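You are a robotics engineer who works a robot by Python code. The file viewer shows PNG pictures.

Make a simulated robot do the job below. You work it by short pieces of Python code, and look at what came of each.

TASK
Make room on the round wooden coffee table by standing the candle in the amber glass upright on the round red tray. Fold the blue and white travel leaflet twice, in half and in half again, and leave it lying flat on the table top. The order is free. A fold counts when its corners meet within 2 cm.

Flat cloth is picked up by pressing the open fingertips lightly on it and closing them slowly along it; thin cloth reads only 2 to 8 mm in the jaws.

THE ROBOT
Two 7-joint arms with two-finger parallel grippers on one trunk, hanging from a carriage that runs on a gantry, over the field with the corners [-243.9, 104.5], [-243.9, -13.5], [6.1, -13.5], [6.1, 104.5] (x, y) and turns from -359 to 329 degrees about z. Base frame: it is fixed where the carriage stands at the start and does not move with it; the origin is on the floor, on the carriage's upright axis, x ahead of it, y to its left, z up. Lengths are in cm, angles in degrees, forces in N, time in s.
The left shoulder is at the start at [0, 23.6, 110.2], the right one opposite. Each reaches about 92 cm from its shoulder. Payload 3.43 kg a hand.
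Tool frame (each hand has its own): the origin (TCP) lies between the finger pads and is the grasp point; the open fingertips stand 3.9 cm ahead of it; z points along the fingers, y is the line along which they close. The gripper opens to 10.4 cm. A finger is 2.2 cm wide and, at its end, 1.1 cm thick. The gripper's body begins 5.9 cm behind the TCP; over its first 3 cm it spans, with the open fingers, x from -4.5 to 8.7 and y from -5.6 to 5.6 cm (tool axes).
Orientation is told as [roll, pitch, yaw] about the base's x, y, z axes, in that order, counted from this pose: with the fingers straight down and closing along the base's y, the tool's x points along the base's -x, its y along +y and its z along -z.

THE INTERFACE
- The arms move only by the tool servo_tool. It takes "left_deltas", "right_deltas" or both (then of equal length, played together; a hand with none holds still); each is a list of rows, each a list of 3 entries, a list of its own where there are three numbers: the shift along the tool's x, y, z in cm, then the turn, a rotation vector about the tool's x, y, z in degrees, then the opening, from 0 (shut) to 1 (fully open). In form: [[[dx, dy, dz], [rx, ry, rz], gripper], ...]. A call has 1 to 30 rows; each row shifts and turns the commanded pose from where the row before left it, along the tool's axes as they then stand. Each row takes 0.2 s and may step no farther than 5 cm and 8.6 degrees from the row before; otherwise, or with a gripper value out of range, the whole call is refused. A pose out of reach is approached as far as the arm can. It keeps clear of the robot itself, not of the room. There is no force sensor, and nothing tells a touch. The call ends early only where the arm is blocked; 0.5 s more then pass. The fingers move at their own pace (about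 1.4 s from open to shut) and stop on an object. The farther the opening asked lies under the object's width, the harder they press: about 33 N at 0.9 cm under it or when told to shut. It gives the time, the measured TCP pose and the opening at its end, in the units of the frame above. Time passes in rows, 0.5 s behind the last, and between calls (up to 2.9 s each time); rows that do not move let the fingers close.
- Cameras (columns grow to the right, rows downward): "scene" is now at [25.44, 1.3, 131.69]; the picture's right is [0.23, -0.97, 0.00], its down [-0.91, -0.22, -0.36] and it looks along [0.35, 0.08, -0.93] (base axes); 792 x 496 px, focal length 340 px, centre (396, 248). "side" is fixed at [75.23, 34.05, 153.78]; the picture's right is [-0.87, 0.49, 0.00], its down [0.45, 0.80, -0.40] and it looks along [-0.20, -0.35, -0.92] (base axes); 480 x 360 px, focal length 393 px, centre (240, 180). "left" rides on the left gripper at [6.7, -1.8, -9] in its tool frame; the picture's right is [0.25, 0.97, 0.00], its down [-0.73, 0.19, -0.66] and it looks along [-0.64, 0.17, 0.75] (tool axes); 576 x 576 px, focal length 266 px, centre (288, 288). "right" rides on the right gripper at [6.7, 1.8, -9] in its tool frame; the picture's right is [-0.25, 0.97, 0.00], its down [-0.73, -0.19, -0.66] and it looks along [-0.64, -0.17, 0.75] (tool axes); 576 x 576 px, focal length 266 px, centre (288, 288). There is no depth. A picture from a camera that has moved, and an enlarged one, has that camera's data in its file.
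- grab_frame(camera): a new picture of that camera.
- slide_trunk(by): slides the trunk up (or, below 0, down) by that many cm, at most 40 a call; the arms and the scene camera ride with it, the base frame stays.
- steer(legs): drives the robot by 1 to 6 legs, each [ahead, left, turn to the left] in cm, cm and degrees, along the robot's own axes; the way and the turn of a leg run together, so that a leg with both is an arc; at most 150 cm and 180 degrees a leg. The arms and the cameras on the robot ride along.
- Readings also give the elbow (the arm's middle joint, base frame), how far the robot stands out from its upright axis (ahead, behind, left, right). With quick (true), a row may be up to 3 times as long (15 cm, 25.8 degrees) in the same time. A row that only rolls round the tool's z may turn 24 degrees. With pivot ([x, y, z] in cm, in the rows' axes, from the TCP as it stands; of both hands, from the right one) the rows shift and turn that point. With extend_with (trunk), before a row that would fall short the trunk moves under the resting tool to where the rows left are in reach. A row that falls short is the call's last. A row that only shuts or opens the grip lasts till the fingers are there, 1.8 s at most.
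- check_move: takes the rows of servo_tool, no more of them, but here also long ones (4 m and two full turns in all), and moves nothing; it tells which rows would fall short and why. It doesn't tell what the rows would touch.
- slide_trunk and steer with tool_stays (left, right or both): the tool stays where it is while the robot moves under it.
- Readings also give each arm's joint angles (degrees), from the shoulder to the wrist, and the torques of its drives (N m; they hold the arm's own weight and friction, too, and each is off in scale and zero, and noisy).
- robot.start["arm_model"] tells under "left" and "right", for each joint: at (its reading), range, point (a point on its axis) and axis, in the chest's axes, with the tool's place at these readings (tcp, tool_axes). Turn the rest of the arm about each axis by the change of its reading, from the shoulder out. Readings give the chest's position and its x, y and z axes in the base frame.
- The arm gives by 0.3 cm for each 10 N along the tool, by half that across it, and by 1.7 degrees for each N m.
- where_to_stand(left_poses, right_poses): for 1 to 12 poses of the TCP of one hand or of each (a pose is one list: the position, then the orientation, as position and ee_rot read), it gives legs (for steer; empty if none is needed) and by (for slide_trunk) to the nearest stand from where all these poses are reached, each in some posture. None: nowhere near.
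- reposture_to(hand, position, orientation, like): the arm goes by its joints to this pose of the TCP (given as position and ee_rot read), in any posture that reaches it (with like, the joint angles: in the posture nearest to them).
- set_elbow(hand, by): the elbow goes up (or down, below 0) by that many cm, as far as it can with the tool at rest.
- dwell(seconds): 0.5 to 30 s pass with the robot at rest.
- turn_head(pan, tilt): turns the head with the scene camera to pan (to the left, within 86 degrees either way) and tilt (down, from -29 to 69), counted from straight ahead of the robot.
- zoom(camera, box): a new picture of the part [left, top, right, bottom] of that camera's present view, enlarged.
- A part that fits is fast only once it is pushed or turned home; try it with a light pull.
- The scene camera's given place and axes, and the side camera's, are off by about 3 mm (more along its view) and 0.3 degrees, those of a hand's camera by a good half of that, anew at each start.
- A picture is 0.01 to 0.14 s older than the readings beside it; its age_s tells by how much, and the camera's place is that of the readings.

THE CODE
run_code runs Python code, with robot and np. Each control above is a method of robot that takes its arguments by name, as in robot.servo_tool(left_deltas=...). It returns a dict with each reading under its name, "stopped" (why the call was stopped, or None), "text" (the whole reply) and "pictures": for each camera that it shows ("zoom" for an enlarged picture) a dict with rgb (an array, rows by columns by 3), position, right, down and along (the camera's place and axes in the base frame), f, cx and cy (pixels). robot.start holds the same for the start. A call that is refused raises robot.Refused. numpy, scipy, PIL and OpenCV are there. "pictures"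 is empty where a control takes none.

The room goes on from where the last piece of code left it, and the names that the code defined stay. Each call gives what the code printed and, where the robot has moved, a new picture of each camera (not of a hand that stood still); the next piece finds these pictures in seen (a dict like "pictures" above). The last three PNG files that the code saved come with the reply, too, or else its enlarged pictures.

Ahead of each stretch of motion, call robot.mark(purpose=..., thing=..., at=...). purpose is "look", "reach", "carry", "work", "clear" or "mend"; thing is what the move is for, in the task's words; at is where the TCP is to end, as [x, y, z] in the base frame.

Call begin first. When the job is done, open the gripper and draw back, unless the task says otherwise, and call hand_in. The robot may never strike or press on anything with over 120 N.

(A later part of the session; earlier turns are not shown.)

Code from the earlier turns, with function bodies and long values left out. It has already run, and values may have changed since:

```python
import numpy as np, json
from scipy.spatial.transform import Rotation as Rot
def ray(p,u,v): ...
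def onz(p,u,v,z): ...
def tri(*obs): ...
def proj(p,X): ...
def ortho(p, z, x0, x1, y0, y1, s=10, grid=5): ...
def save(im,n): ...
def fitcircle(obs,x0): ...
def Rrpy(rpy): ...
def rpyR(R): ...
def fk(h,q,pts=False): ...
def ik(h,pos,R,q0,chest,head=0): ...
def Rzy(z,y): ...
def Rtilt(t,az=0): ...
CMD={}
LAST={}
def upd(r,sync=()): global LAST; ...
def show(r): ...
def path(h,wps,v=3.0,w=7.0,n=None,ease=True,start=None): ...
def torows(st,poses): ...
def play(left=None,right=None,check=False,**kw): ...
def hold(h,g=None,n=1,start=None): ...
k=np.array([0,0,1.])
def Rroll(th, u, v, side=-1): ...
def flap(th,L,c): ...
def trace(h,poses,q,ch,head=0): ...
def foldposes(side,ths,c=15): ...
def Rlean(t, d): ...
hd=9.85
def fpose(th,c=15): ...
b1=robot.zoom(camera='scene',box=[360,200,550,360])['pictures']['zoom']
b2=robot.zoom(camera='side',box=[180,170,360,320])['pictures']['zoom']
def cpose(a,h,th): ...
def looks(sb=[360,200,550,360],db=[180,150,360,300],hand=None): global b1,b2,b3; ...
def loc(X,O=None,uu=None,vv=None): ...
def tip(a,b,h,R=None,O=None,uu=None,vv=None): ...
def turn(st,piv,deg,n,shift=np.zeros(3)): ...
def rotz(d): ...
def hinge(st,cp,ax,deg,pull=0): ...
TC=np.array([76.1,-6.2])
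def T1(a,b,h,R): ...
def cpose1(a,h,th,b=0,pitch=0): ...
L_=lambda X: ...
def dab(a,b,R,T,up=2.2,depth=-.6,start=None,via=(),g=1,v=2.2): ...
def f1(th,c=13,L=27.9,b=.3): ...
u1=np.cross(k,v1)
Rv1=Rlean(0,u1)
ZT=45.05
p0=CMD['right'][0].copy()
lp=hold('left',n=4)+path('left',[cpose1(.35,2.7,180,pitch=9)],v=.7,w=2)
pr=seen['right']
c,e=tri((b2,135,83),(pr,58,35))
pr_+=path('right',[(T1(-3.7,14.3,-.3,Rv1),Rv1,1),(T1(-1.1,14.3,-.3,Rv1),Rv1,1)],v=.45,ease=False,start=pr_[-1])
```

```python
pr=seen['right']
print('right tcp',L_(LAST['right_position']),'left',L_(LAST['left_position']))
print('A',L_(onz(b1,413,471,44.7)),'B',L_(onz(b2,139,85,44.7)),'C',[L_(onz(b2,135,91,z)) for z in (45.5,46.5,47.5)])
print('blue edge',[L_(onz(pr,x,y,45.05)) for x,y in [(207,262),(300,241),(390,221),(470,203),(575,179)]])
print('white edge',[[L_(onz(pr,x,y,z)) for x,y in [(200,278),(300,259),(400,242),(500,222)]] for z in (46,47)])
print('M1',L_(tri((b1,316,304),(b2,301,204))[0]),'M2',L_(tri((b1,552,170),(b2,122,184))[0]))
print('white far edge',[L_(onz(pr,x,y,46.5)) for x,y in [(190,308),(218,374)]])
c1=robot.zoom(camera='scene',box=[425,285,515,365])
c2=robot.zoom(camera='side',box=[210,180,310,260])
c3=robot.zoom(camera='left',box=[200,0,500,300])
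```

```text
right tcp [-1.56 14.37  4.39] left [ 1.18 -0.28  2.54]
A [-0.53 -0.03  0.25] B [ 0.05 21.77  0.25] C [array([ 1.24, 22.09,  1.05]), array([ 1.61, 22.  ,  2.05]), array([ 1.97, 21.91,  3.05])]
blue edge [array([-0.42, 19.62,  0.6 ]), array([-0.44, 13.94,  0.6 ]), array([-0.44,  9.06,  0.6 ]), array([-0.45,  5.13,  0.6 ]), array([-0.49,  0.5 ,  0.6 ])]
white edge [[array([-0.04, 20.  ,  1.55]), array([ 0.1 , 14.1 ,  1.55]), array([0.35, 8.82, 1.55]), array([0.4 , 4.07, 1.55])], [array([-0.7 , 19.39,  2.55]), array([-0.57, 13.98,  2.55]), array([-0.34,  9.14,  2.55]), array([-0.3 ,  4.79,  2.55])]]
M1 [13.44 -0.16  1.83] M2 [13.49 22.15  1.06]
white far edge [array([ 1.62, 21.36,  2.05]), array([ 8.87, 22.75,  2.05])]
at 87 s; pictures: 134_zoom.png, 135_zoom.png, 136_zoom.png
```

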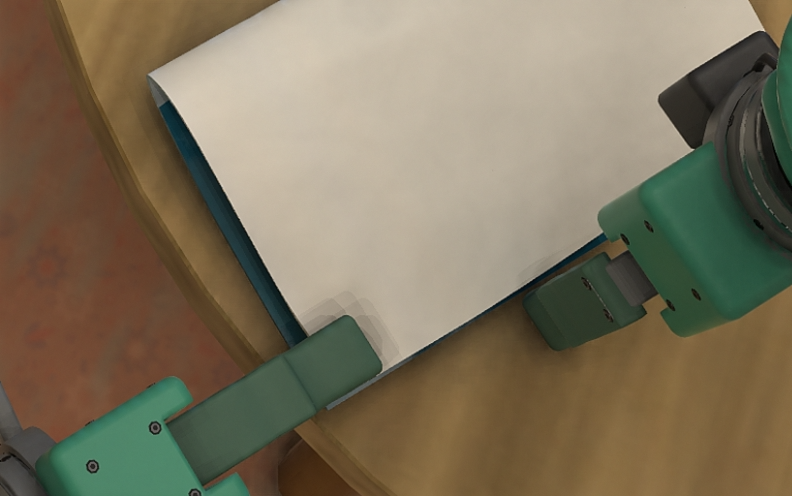

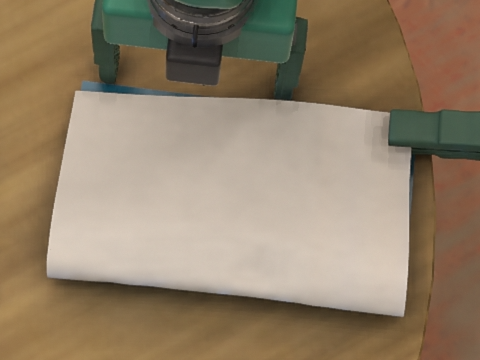

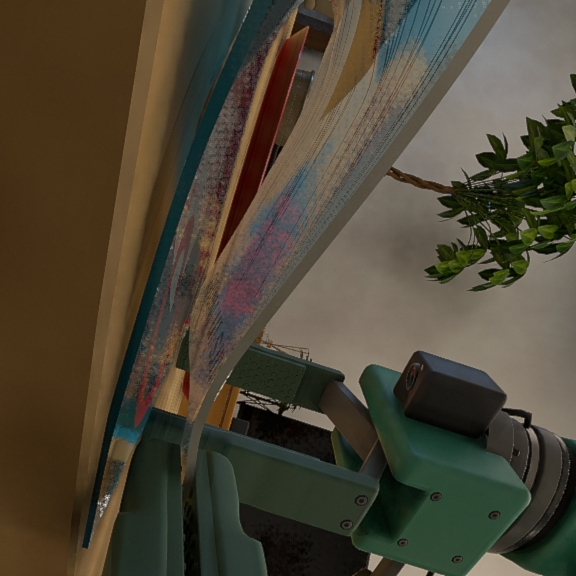

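```python
C1=c1['pictures']['zoom']
print('top edge',[L_(onz(C1,x,y,46.6)) for x,y in [(383,373),(450,333)]],'near edge',L_(onz(C1,305,338,46.7)),'A',L_(onz(C1,328,408,44.7)))
robot.mark(purpose='work',thing='travel leaflet',at=[float(x) for x in cpose1(-.15,1.6,180,pitch=10)[0]])
lp=path('left',[cpose1(-.2,2.4,180,pitch=10,b=-.05)],v=.35,ease=False)
lp+=path('left',[cpose1(-.2,1.55,180,pitch=10,b=-.05)],v=.3,ease=False,start=lp[-1])
r=play(left=lp)
looks(db=[180,160,360,320],hand='right')
```

```text
top edge [array([-0.03,  1.89,  2.15]), array([-0.07,  4.78,  2.15])] near edge [2.38 0.11 2.25] A [-0.1  -0.13  0.25]
stopped None t 88.3
left [41.5, 9.11, 46.53] [80.9, -0.1, -126.5] open 0.13 err [ 0.04 -0.55  0.48] q [-42.2, -21.2, 20.0, 60.8, -17.4, 25.0, -86.6] tau [-0.45, 4.95, 4.45, 3.87, -0.16, -0.92, -0.04]
right [51.85, -1.18, 48.96] [-0.1, 0.1, 53.5] open 10.32 err [-0.02 -0.3   0.31] q [-1.2, -17.4, 47.4, 57.1, 33.3, -105.5, -9.0] tau [-1.39, 9.88, 12.92, 7.51, 1.03, 0.98, 0.29]
chest [4.75, 13.72, 103.57]
at 88 s; pictures: scene, left, side, r.png, s.png, d.png
```

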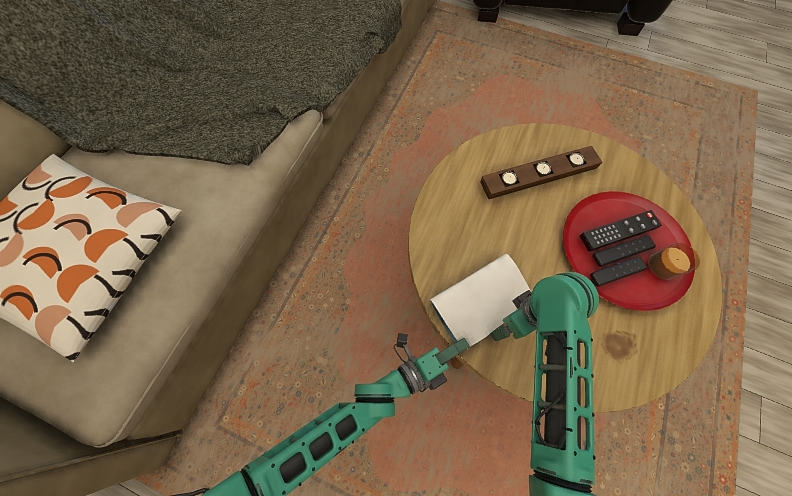

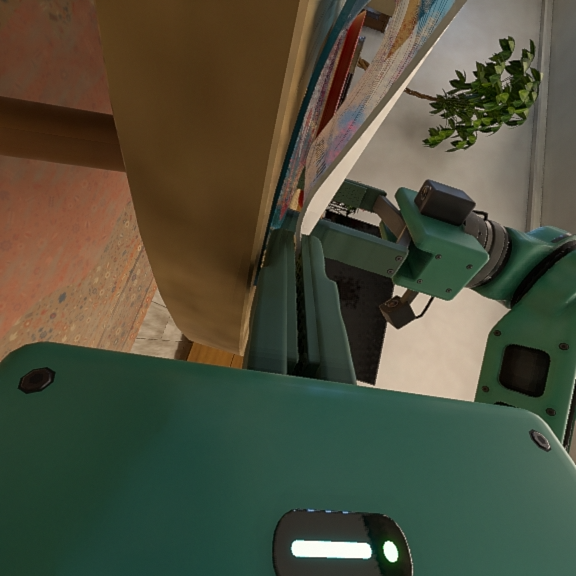

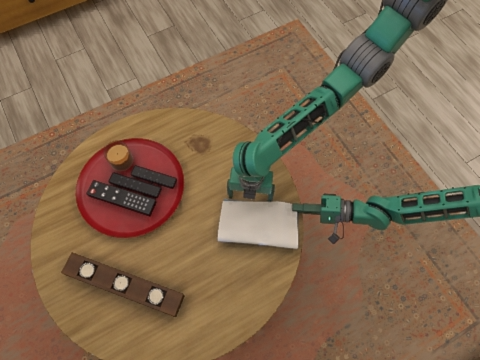

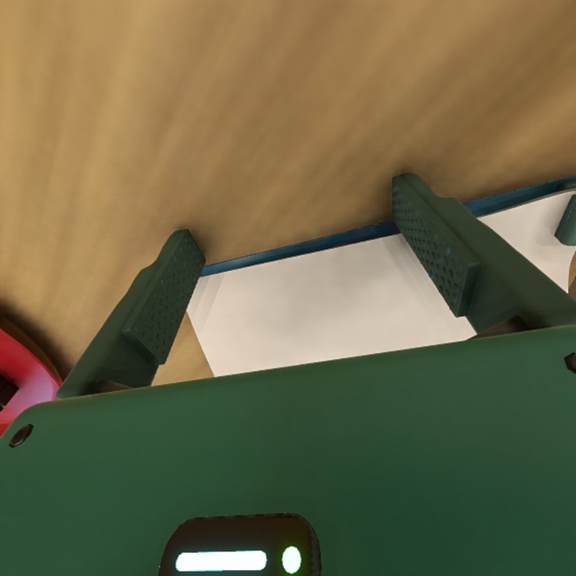

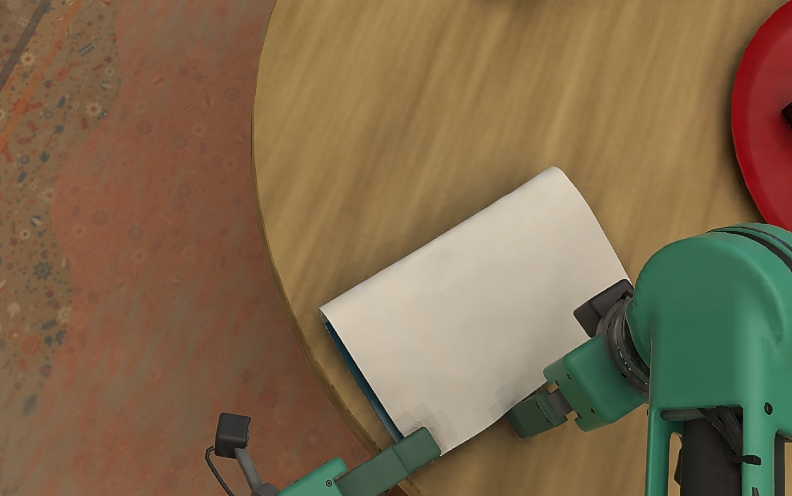

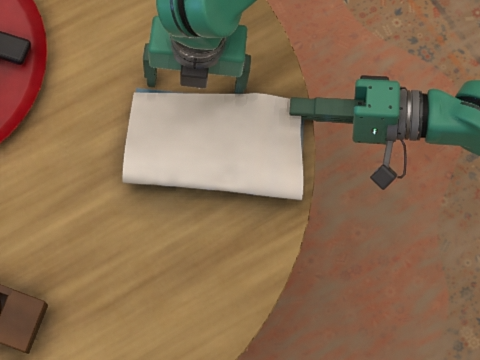

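```python
print(L_(LAST['left_position']))
robot.mark(purpose='work',thing='travel leaflet',at=[float(x) for x in T1(9.8,13.5,0,Rv1)])
pr_=path('right',[(T1(-2,14.3,1.2,Rv1),Rv1,1),(T1(-1.2,14.2,5,Rv1),Rv1,1),(T1(5,13.8,7,Rv1),Rv1,1),(T1(9.3,13.5,5.5,Rv1),Rv1,1)],v=2.0)
r=play(right=pr_)
looks(db=[180,160,360,320],hand='left')
```

```text
[0.68 0.01 2.08]
stopped None t 90.8
left [41.55, 9.16, 46.53] [80.9, -0.1, -126.6] open 0.13 err [ 0.09 -0.5   0.48] q [-42.3, -21.0, 20.0, 60.7, -17.3, 25.0, -86.6] tau [1.26, 3.75, 4.39, 3.58, -0.18, -0.8, 0.04]
right [57.41, 7.99, 54.4] [0.0, 0.0, 53.2] open 10.4 err [-0.05  0.06 -0.05] q [-9.8, -1.3, 47.6, 44.7, 36.0, -111.0, 2.4] tau [0.12, 16.25, 17.17, 9.86, -0.03, -0.05, 0.1]
chest [4.68, 13.69, 103.71]
at 91 s; pictures: scene, right, side, r.png, s.png, d.png
```

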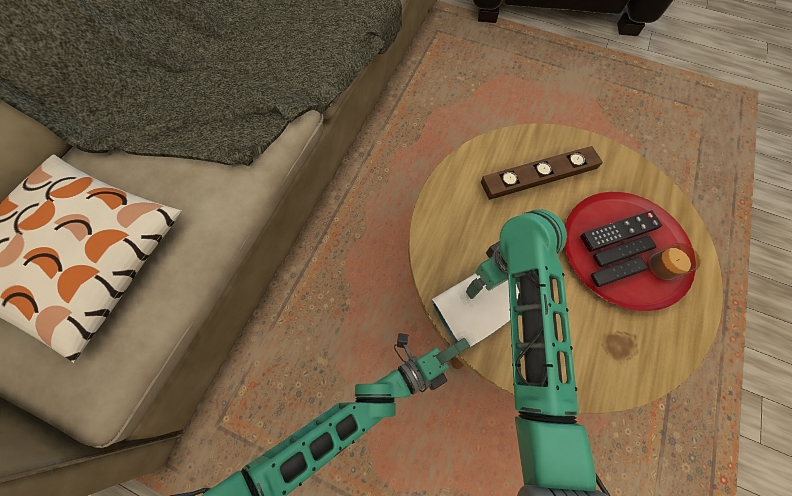

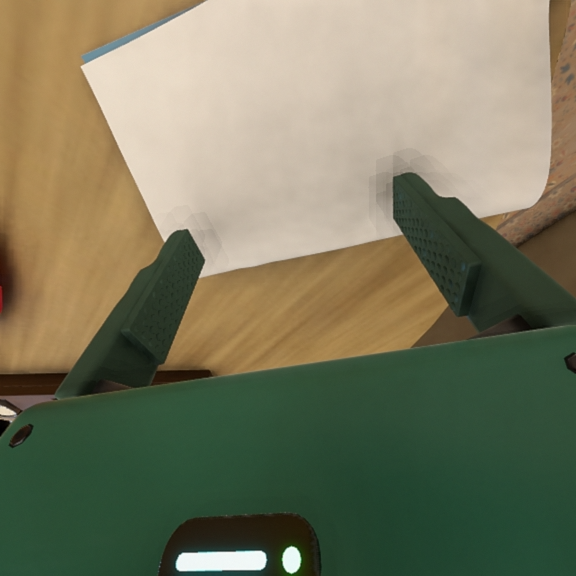

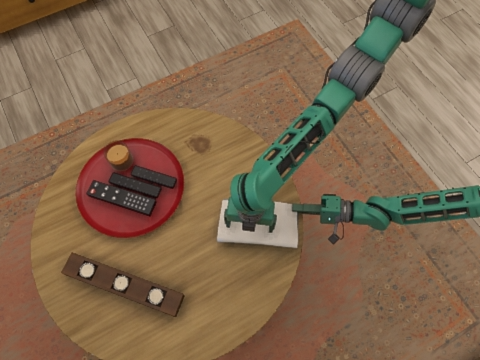

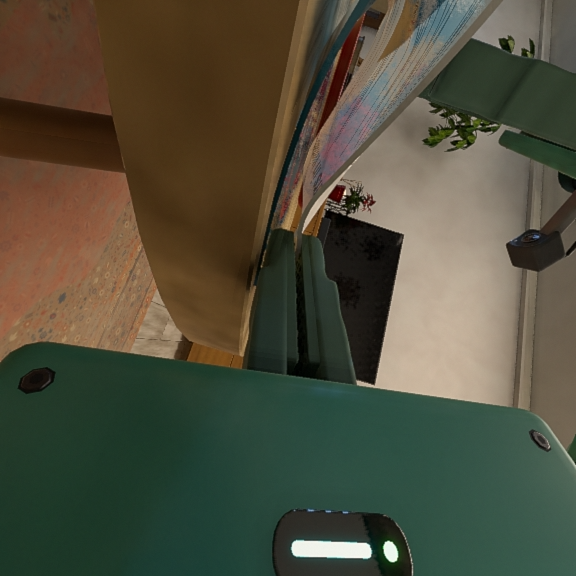

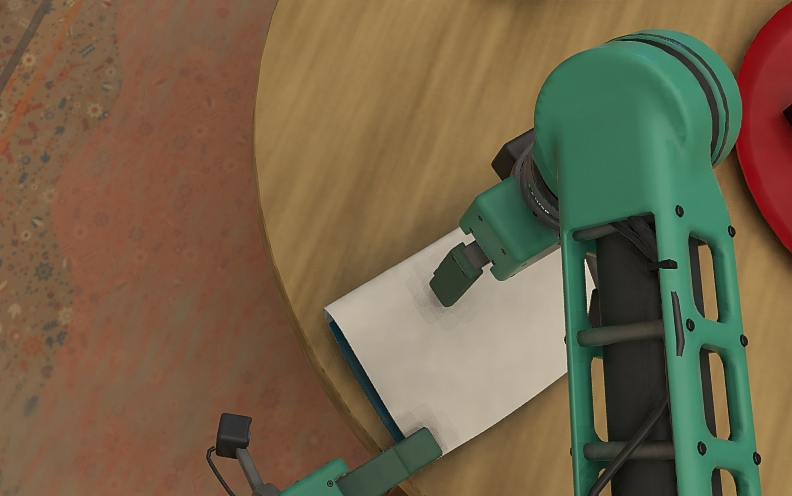

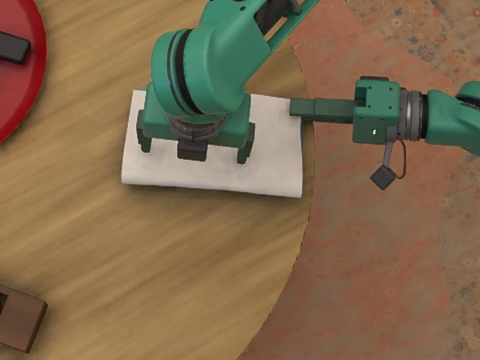

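```python
pr_=path('right',[(T1(9.3,13.5,4.2,Rv1),Rv1,1),(T1(9.6,13.5,2.5,Rv1),Rv1,1),(T1(9.7,13.5,1,Rv1),Rv1,1)],v=.8)
pr_+=path('right',[(T1(9.65,13.5,-.3,Rv1),Rv1,1)],v=.35,ease=False,start=pr_[-1])
r=play(right=pr_)
looks(db=[180,160,360,320],hand='left')
```

```text
stopped None t 93.4
left [41.48, 9.41, 46.58] [80.9, -0.1, -126.6] open 0.13 err [ 0.02 -0.25  0.53] q [-42.3, -21.0, 19.9, 60.7, -17.4, 25.1, -86.6] tau [0.88, 4.53, 4.55, 3.31, -0.09, -0.77, -0.08]
right [57.62, 8.23, 49.11] [-0.1, -0.1, 53.4] open 10.38 err [-0.05  0.02  0.46] q [-10.0, 3.6, 39.9, 40.3, 31.3, -100.8, -2.4] tau [0.94, 14.98, 13.29, 6.92, -0.09, 0.43, 0.06]
chest [4.68, 13.68, 103.73]
at 94 s; pictures: scene, right, side, r.png, s.png, d.png
```

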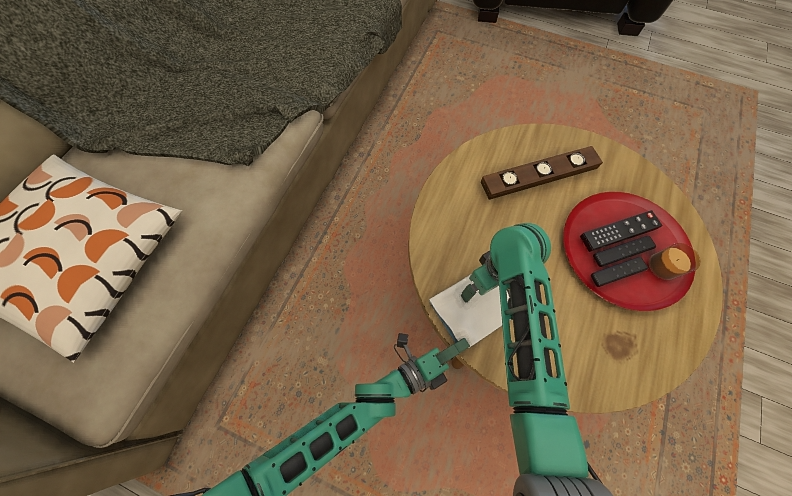

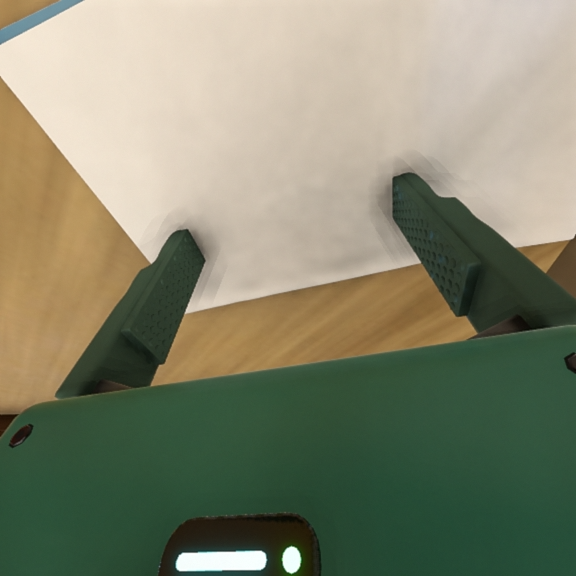

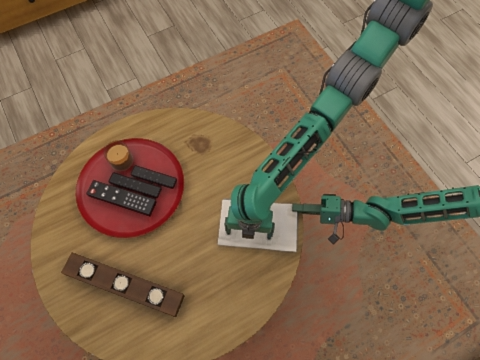

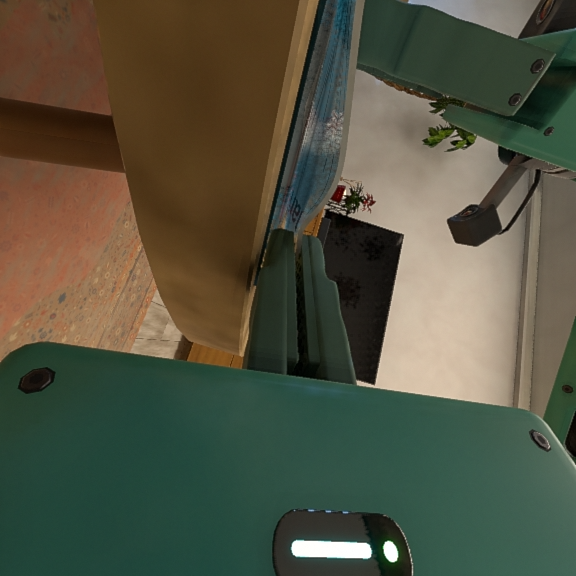

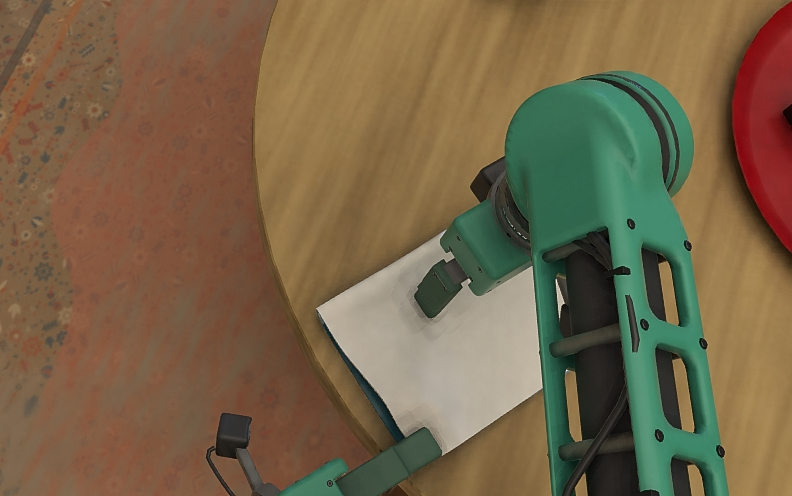

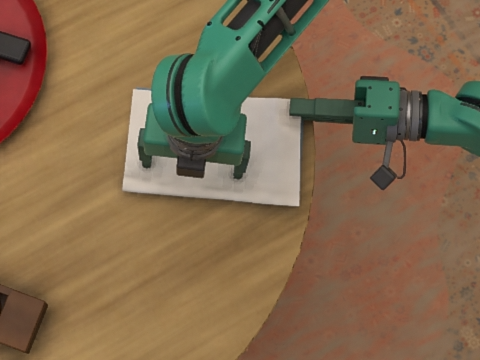

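```python
pr=seen['right']
print('M1',L_(tri((b1,316,309),(b2,299,206))[0]),'M2',L_(onz(b2,122,190,45.6)),'crease',[L_(onz(pr,x,y,46)) for x,y in [(190,313),(300,290),(420,265),(575,239)]])
print('blue',[L_(onz(pr,x,y,45.05)) for x,y in [(0,30),(62,0)]],'white',[L_(onz(pr,x,y,45.3)) for x,y in [(0,45),(85,0),(0,75),(150,260)]])
p0=CMD['right'][0].copy()
pr_=dab(12.5,13.5,Rv1,T1,up=2.4,depth=-.5,via=[(T1(9.7,13.5,2.6,Rv1),Rv1,1),(T1(11.5,13.5,3.3,Rv1),Rv1,1)],v=1.3)
r=play(right=pr_)
looks(db=[180,160,360,320],hand='left')
```

```text
M1 [13.48 -0.11  0.74] M2 [14.49 21.8   1.15] crease [array([13.64, 21.19,  1.55]), array([13.48, 13.75,  1.55]), array([13.34,  6.83,  1.55]), array([13.61, -0.87,  1.55])]
blue [array([-0.27, 21.42,  0.6 ]), array([-0.32, 18.74,  0.6 ])] white [array([ 0.1 , 21.6 ,  0.85]), array([-0.07, 17.88,  0.85]), array([ 0.75, 22.38,  0.85]), array([ 9.61, 21.83,  0.85])]
stopped None t 96.2
left [41.5, 9.4, 46.58] [80.9, -0.1, -126.5] open 0.13 err [ 0.04 -0.26  0.53] q [-42.2, -21.0, 19.9, 60.6, -17.3, 25.1, -86.7] tau [-0.03, 3.74, 4.47, 3.59, -0.01, -0.77, -0.16]
right [59.28, 10.53, 49.13] [0.0, 0.1, 53.4] open 10.38 err [-0.1   0.04  0.68] q [-11.7, 11.5, 35.8, 34.6, 30.1, -98.3, -1.7] tau [0.17, 14.96, 12.66, 6.04, -0.01, 0.72, 0.18]
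chest [4.67, 13.66, 103.74]
at 96 s; pictures: scene, right, side, r.png, s.png, d.png
```

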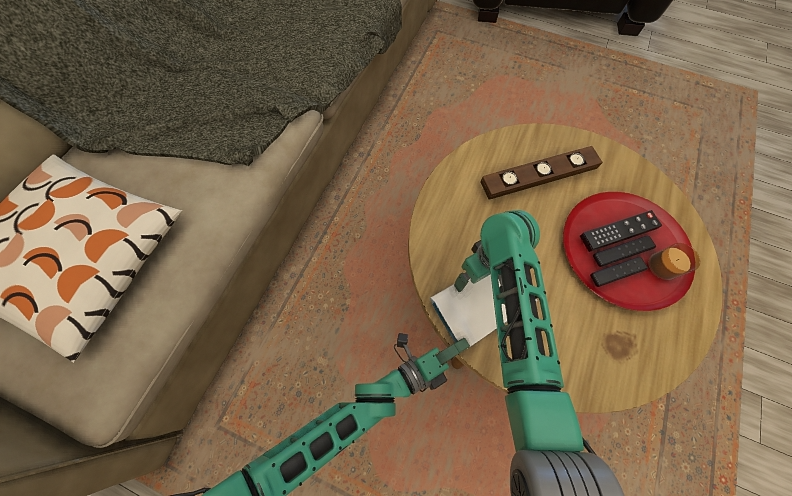

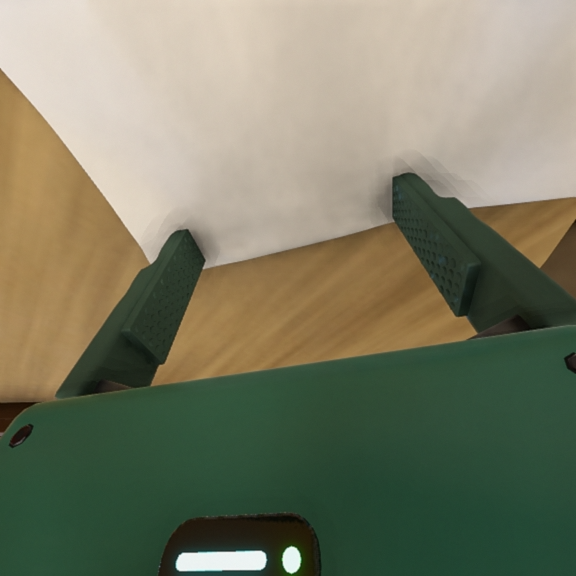

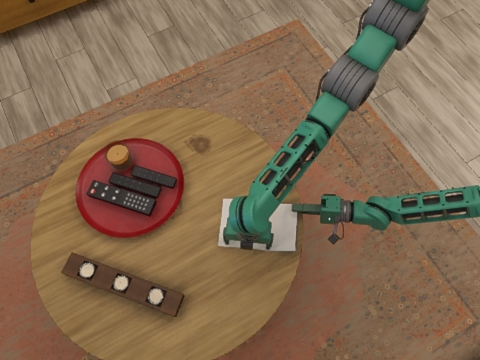

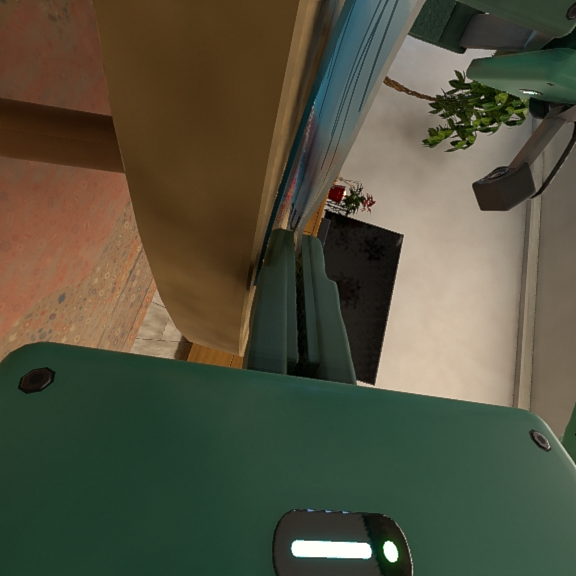

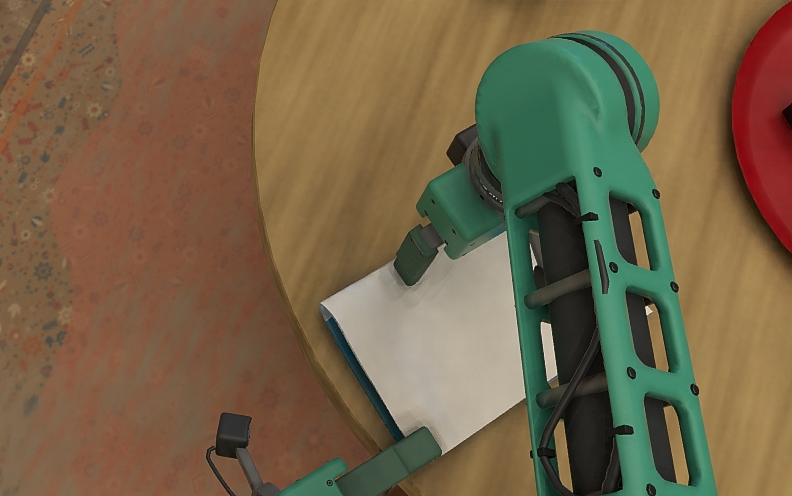

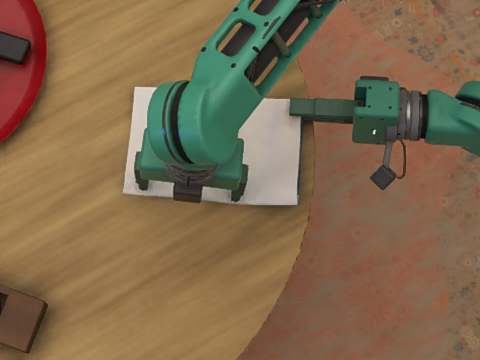

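```python
pr_=dab(12.5,7.9,Rv1,T1,up=2.8,depth=-.5,via=[(T1(12.5,13.4,2.6,Rv1),Rv1,1),(T1(12.5,10.5,3.4,Rv1),Rv1,1)],v=1.6)
pr_+=path('right',[(T1(12.4,7.9,3,Rv1),Rv1,1),(T1(11.5,10.7,4,Rv1),Rv1,1)],v=1.6,start=pr_[-1])
r=play(right=pr_)
looks(db=[180,160,360,320],hand='left')
```

```text
stopped None t 100.6
left [41.49, 9.41, 46.58] [80.9, -0.1, -126.6] open 0.13 err [ 0.03 -0.25  0.53] q [-42.3, -21.4, 21.0, 59.9, -17.4, 25.2, -86.7] tau [0.67, 4.45, 4.21, 3.36, -0.04, -0.84, -0.08]
right [56.53, 11.36, 52.87] [0.1, -0.1, 53.5] open 10.41 err [-0.01 -0.01 -0.08] q [-13.7, 1.0, 44.4, 43.7, 34.7, -108.2, 4.8] tau [0.06, 16.13, 17.03, 9.7, 0.0, 0.01, 0.16]
chest [4.68, 13.69, 103.72]
at 101 s; pictures: scene, right, side, r.png, s.png, d.png
```

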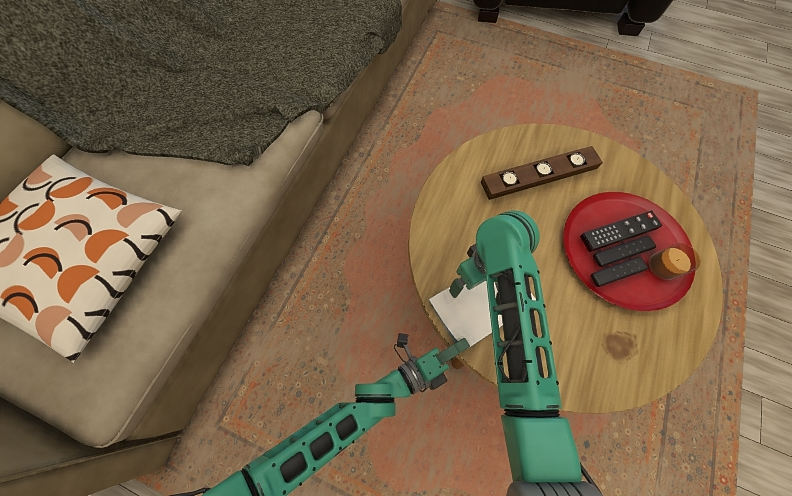

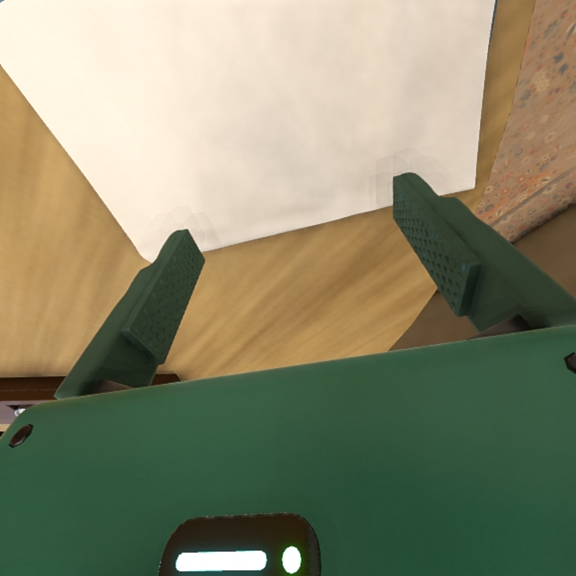

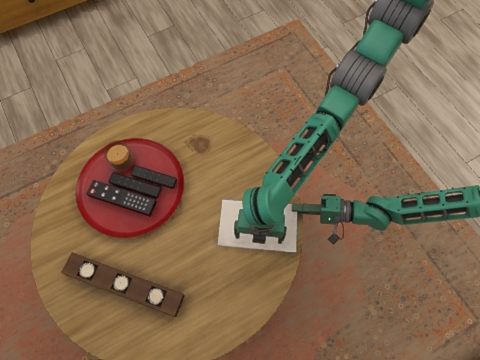

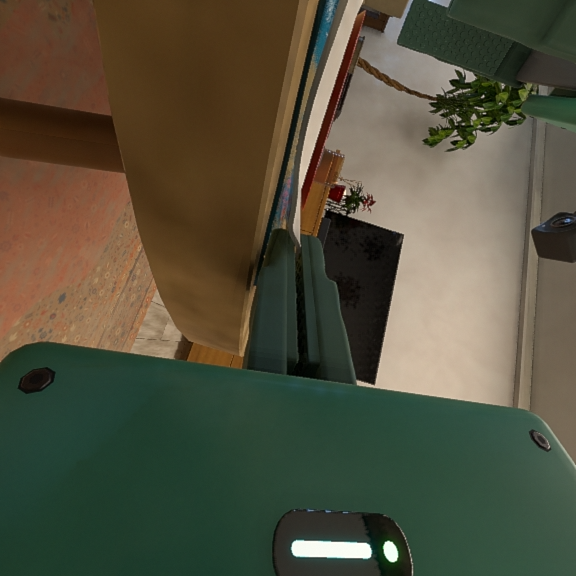

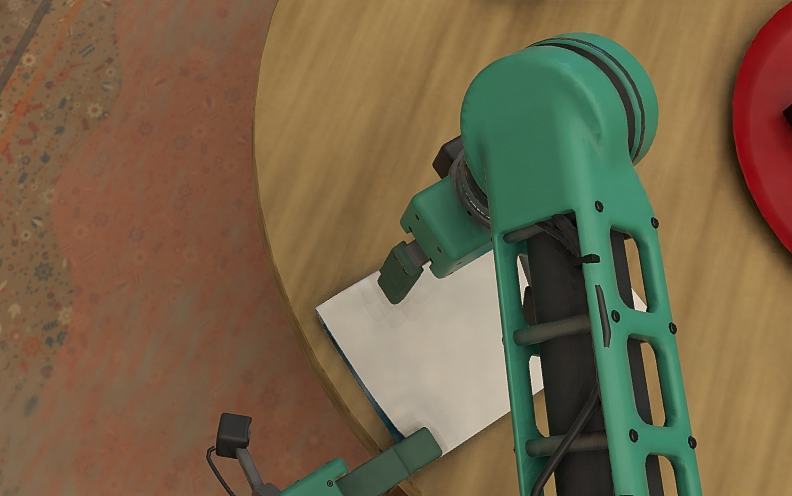

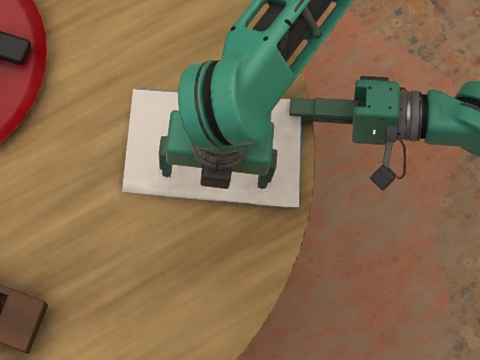

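```python
robot.mark(purpose='clear',thing='travel leaflet',at=[float(x) for x in cpose1(0,3,180,b=-5.5,pitch=6)[0]])
pr_=dab(12.2,10.9,Rv1,T1,up=2.2,depth=-.3,v=1.3)
n0=len(pr_)
w0=cpose1(-.2,2.6,180,pitch=10,b=0)
lp=hold('left',n=n0)+path('left',[w0],v=.5,ease=False)
w1=cpose1(-.2,2.9,180,pitch=10,b=0);w1[2]=.13
lp+=[w1,w1,w1]
w2=cpose1(-.2,3.3,180,pitch=8,b=-5.5);w2[2]=.13
lp+=path('left',[w2],v=1.3,start=w1)
play(left=lp,right=pr_,check=True)
r=play(left=lp,right=pr_)
looks(db=[180,160,360,320],hand='right')
```

```text
every row is in reach
stopped None t 105.4
left [37.53, 12.59, 47.87] [82.1, 0.1, -126.4] open 1.32 err [ 0.43 -0.33  0.08] q [-41.2, -32.5, 22.5, 69.0, -19.7, 27.1, -85.7] tau [1.11, 1.33, 6.16, 8.15, 0.14, 1.08, -0.1]
right [57.46, 11.77, 49.13] [0.0, -0.2, 53.5] open 10.36 err [ 0.35 -0.04  0.48] q [-13.9, 6.6, 37.7, 38.9, 31.0, -100.0, 1.2] tau [0.85, 15.98, 14.84, 7.47, -0.08, 0.03, 0.18]
chest [4.94, 13.71, 103.54]
at 105 s; pictures: scene, right, left, side, r.png, s.png, d.png
```

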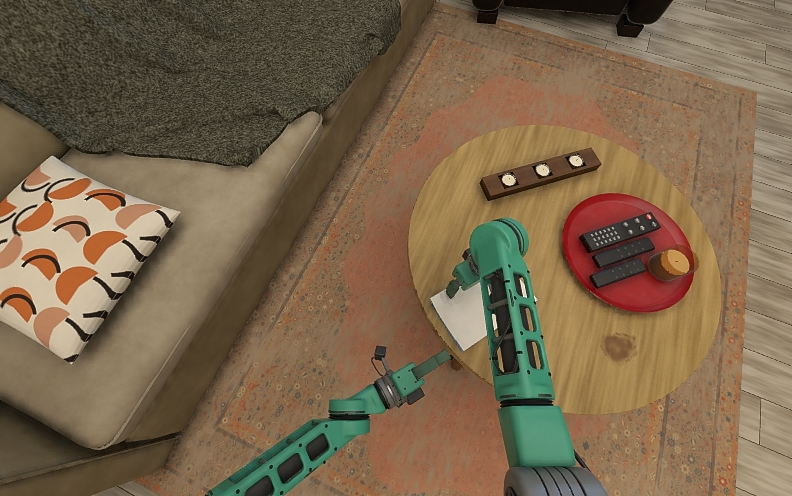

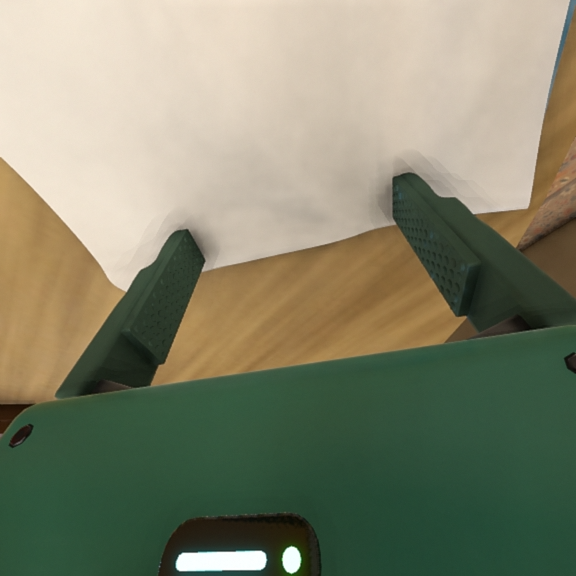

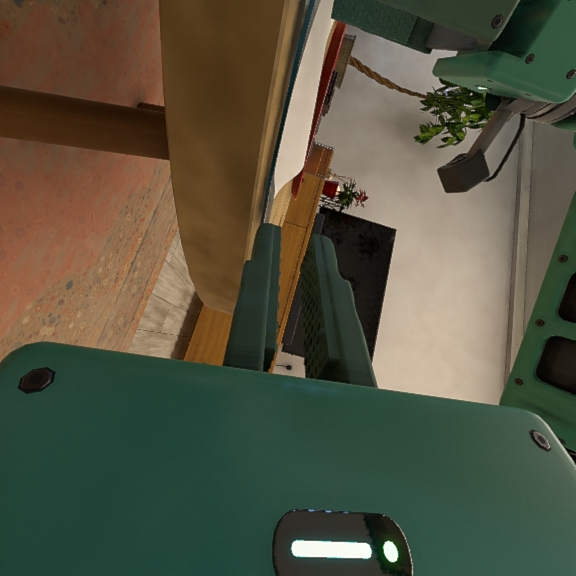

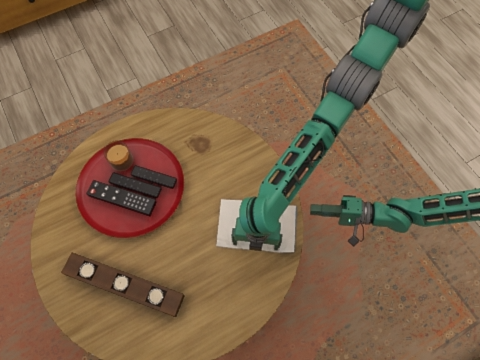

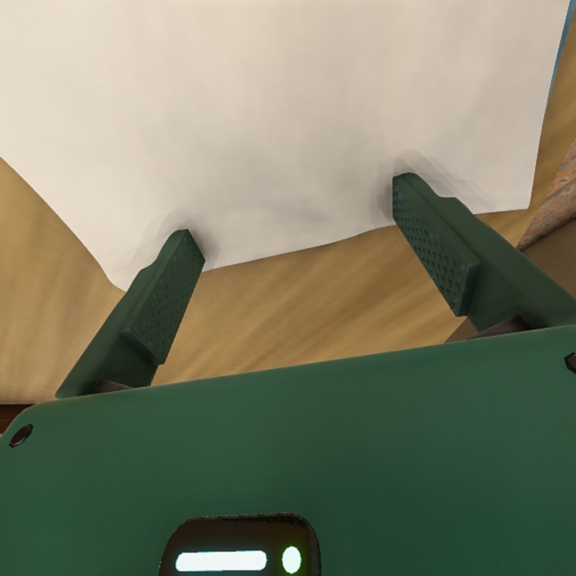

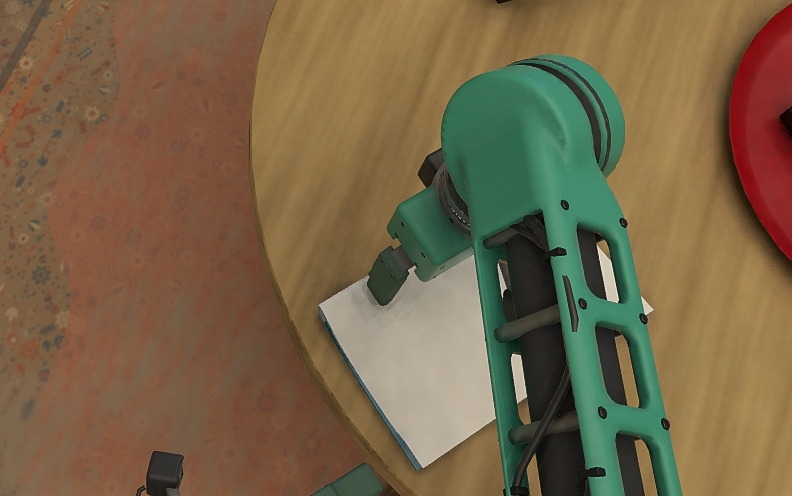

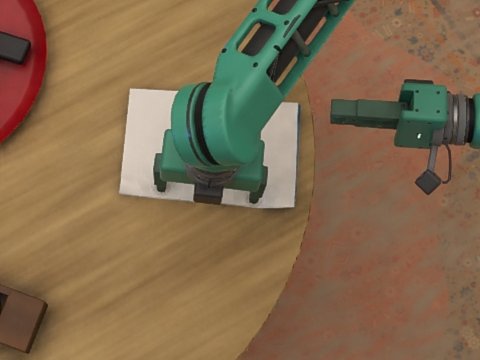

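```python
Hn=np.mean([onz(b1,420,468,44.8),onz(b2,299,103,44.8)],0);Bn=np.mean([onz(b1,654,309,44.9),onz(b2,130,88,44.9)],0)
w_=Bn-Hn;w_[2]=0;print(Hn,Bn,np.linalg.norm(w_));w_/=np.linalg.norm(w_);az=np.degrees(np.arctan2(w_[1],w_[0]));print(az)
v2=rotz(-15)@np.array([1.,0,0]);u2=np.cross(k,v2)
H2=np.array([TC[0],TC[1],44.8])-35.4*v2+25*u2;print(H2)
rot=-105-az
st=CMD['right'];meas=np.array(LAST['right_position'])
tgt=H2+rotz(rot)@(meas-Hn);tgt[2]=st[0][2]+.1
print(tgt,rot)
pr_=hold('right',n=2)+path('right',[(tgt,rotz(rot)@st[1],1)],v=1,w=5)
def lpose(p,az,th,pitch,g):
    vv=rotz(az)@np.array([1.,0,0]);uu=np.cross(k,vv)
    return (np.array(p,float),Rot.from_rotvec(uu*np.radians(pitch)).as_matrix()@Rroll(th,uu,vv,-1),g)
pre=H2-1.3*u2-6*v2;pre[2]=45.0
lp=path('left',[lpose([35.8,17.5,47.5],-31,125,5,.2),lpose([37.5,24,46.3],-23,65,2,.32),lpose(pre,-15,0,0,.4)],v=2,w=8)
print(len(lp),len(pr_))
play(left=lp,right=pr_,check=True)
print(trace('left',lp[::3]+[lp[-1]],np.array(LAST['left_joint angles']),np.array(LAST['chest position']),hd).round(1))
```

```text
[41.62030175  7.98461541 44.8       ] [59.89544643 -4.68630966 44.9       ] 22.23810368454921
-34.73519426582565
[48.37670188 27.11033985 44.8       ]
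[57.28839181 13.47923719 48.75      ] -70.26480573417436
25 19
every row is in reach
[[-40.3 -33.4  22.8  69.3 -22.2  28.1 -81.5   0. ]
 [-39.4 -35.1  22.9  69.  -19.1  32.  -64.9   0. ]
 [-37.7 -36.8  23.3  68.8 -17.1  34.7 -44.8   0. ]
 [-33.9 -37.2  23.3  67.3 -19.5  39.  -21.9   0. ]
 [-28.5 -36.7  23.4  64.7 -23.7  43.2   2.3   0. ]
 [-24.8 -35.9  24.1  62.2 -24.4  44.8  25.2   0. ]
 [-22.1 -32.9  23.7  58.1 -24.7  48.4  46.9   0. ]
 [-20.9 -29.7  23.8  54.2 -22.   49.4  67.8   0. ]
 [-20.8 -27.5  24.1  51.7 -18.8  48.7  81.8   0. ]
 [-20.8 -27.5  24.1  51.7 -18.8  48.7  81.8   0. ]]
at 105 s; pictures: scene, side
```

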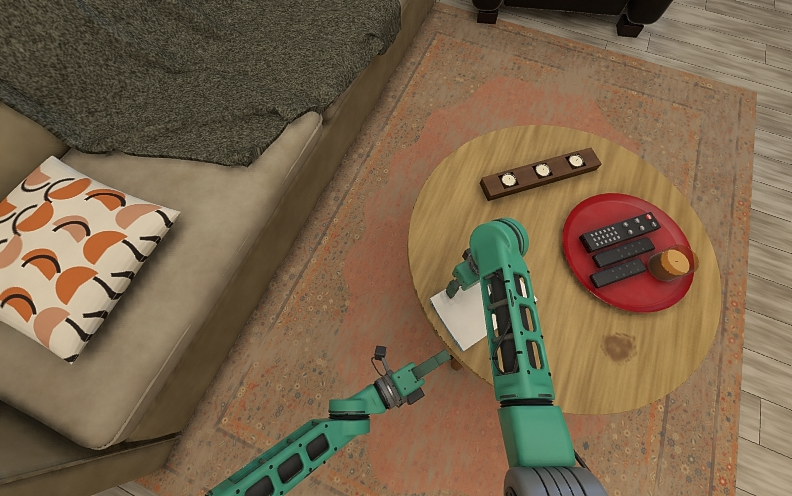

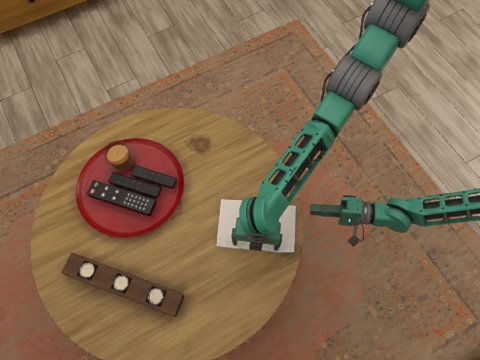

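```python
robot.mark(purpose='work',thing='travel leaflet',at=[float(x) for x in tgt])
r=play(left=lp,right=pr_)
looks(sb=[370,200,560,360],db=[180,160,360,320])
```

```text
stopped None t 110.8
left [42.08, 27.16, 44.76] [-90.0, 0.0, 75.2] open 4.08 err [-0.16 -0.25 -0.24] q [-21.6, -26.5, 22.5, 52.3, -17.5, 48.6, 80.9] tau [0.7, 5.14, 7.71, 7.26, 0.0, 0.89, 0.08]
right [57.26, 13.58, 49.03] [0.1, -0.1, -17.1] open 10.36 err [-0.03  0.1   0.28] q [-15.5, 7.9, 42.1, 31.2, 29.6, -97.3, 72.1] tau [0.11, 15.36, 13.84, 7.22, 0.15, -0.01, 0.22]
chest [4.74, 13.84, 103.41]
at 111 s; pictures: scene, right, left, side, s.png, d.png
```

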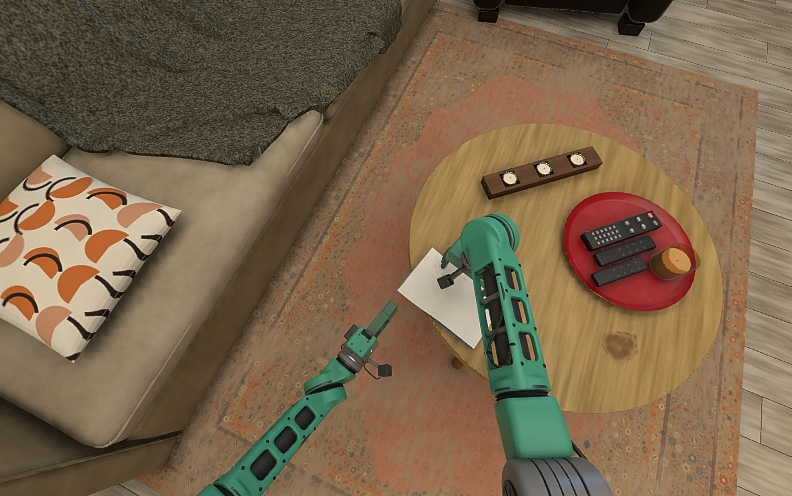

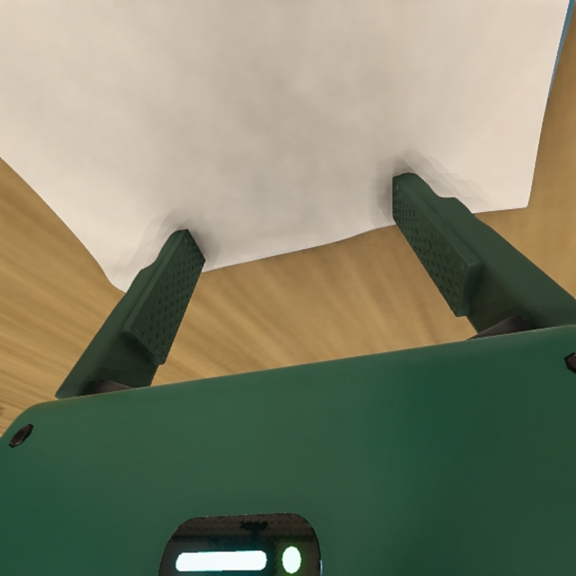

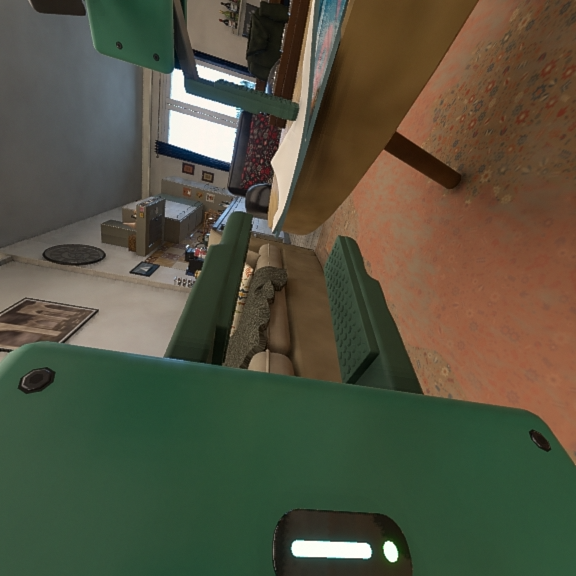

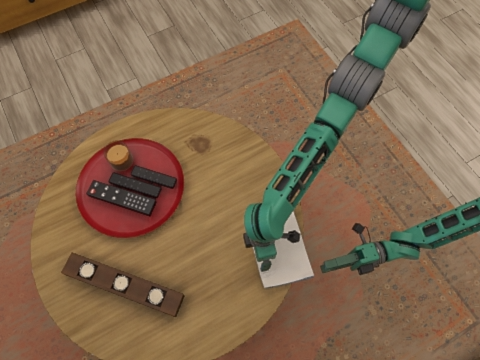

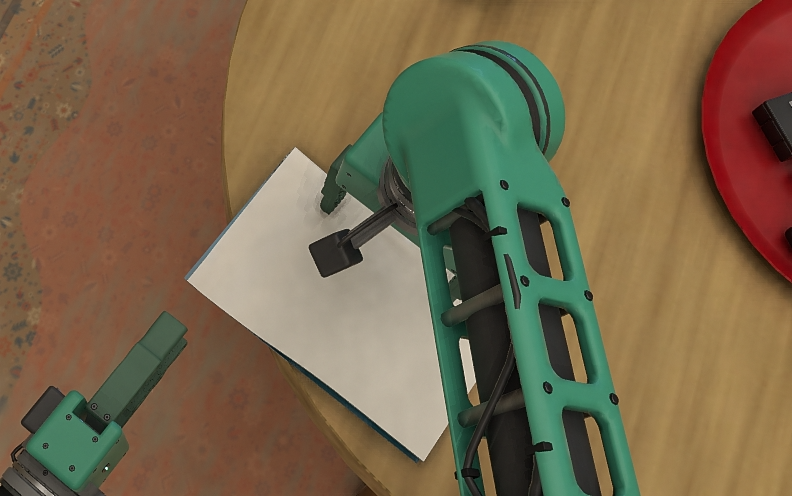

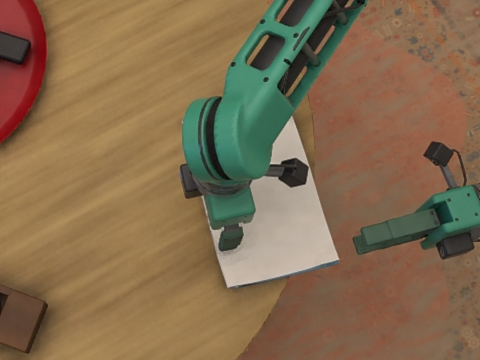

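```python
pl_=seen['left']
Hm,e=tri((b1,186,279),(b2,339,262),(pl_,276,233));print('H',Hm,e)
Sm=onz(b1,421,464,44.7);Km=np.mean([onz(b1,296,148,45),onz(b2,227,288,45)],0);print('S',Sm,'K',Km)
u2=Hm-Sm;u2[2]=0;L2=np.linalg.norm(u2);u2/=L2;v2=np.cross(u2,k);print(L2,np.degrees(np.arctan2(v2[1],v2[0])))
A2=np.array([Sm[0],Sm[1],44.45])
L_=lambda X:loc(X,A2,u2,v2)
print('K',L_(Km),'finger corner radius',np.linalg.norm((Hm-2.4*u2+3*v2)[:2]-TC))
print('table edge',[round(np.linalg.norm(onz(b1,x,y,44.45)[:2]-TC),2) for x,y in [(226,190),(232,215),(285,362),(330,425)]],[round(np.linalg.norm(onz(b2,x,y,44.45)[:2]-TC),2) for x,y in [(287,282),(265,322),(313,170)]])
```

```text
H [48.43 27.4  45.06] [0.22, 0.36, 0.18]
S [42.50717111  5.92298368 44.7       ] K [61.90883665 23.49929825 45.        ]
22.27873721688054 -15.417537002003824
K [22.1  14.03  0.55] finger corner radius 39.69308231578784
table edge [np.float64(38.72), np.float64(38.59), np.float64(38.86), np.float64(38.69)] [np.float64(38.94), np.float64(38.97), np.float64(38.67)]
at 111 s; pictures: none, as the robot has not moved
```

```python
def cpose2(a,h,th,b=0,pitch=0,g=0):
    R=Rot.from_rotvec(u2*np.radians(pitch)).as_matrix()@Rroll(th,u2,v2,-1);e=-R[:,0]
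    return [A2+a*u2+b*v2+h*k-1.4*e+.2*R[:,2],R,g]
Rv2=Rlean(0,u2)
def T2(a,b,h,R=None,op=6.2):
    R=Rv2 if R is None else R
    p=A2+a*u2+b*v2;return np.array([p[0],p[1],ZT+h])-(3.9-.18*(10.4-op))*R[:,2]
g2=cpose2(L2,.7,0,g=.27)
robot.mark(purpose='reach',thing='travel leaflet',at=[float(x) for x in g2[0]])
lp=path('left',[g2],v=1.8);lp+=hold('left',g=0,start=lp[-1])
r=play(left=lp)
looks(sb=[370,200,560,360],db=[180,160,360,320])
```

```text
stopped None t 113.7
left [48.05, 25.87, 45.0] [-89.9, -0.1, 74.8] open 0.16 err [-0.2  -0.13 -0.15] q [-21.6, -15.7, 20.8, 44.9, -17.5, 46.5, 81.8] tau [0.65, 8.83, 9.27, 6.83, 0.03, 1.04, -0.01]
right [57.26, 13.58, 49.03] [0.1, -0.1, -17.1] open 10.36 err [-0.03  0.1   0.28] q [-15.5, 7.9, 42.1, 31.2, 29.6, -97.3, 72.1] tau [0.33, 14.94, 14.14, 7.02, 0.17, -0.04, 0.19]
chest [4.74, 13.84, 103.41]
at 114 s; pictures: scene, left, side, s.png, d.png
```

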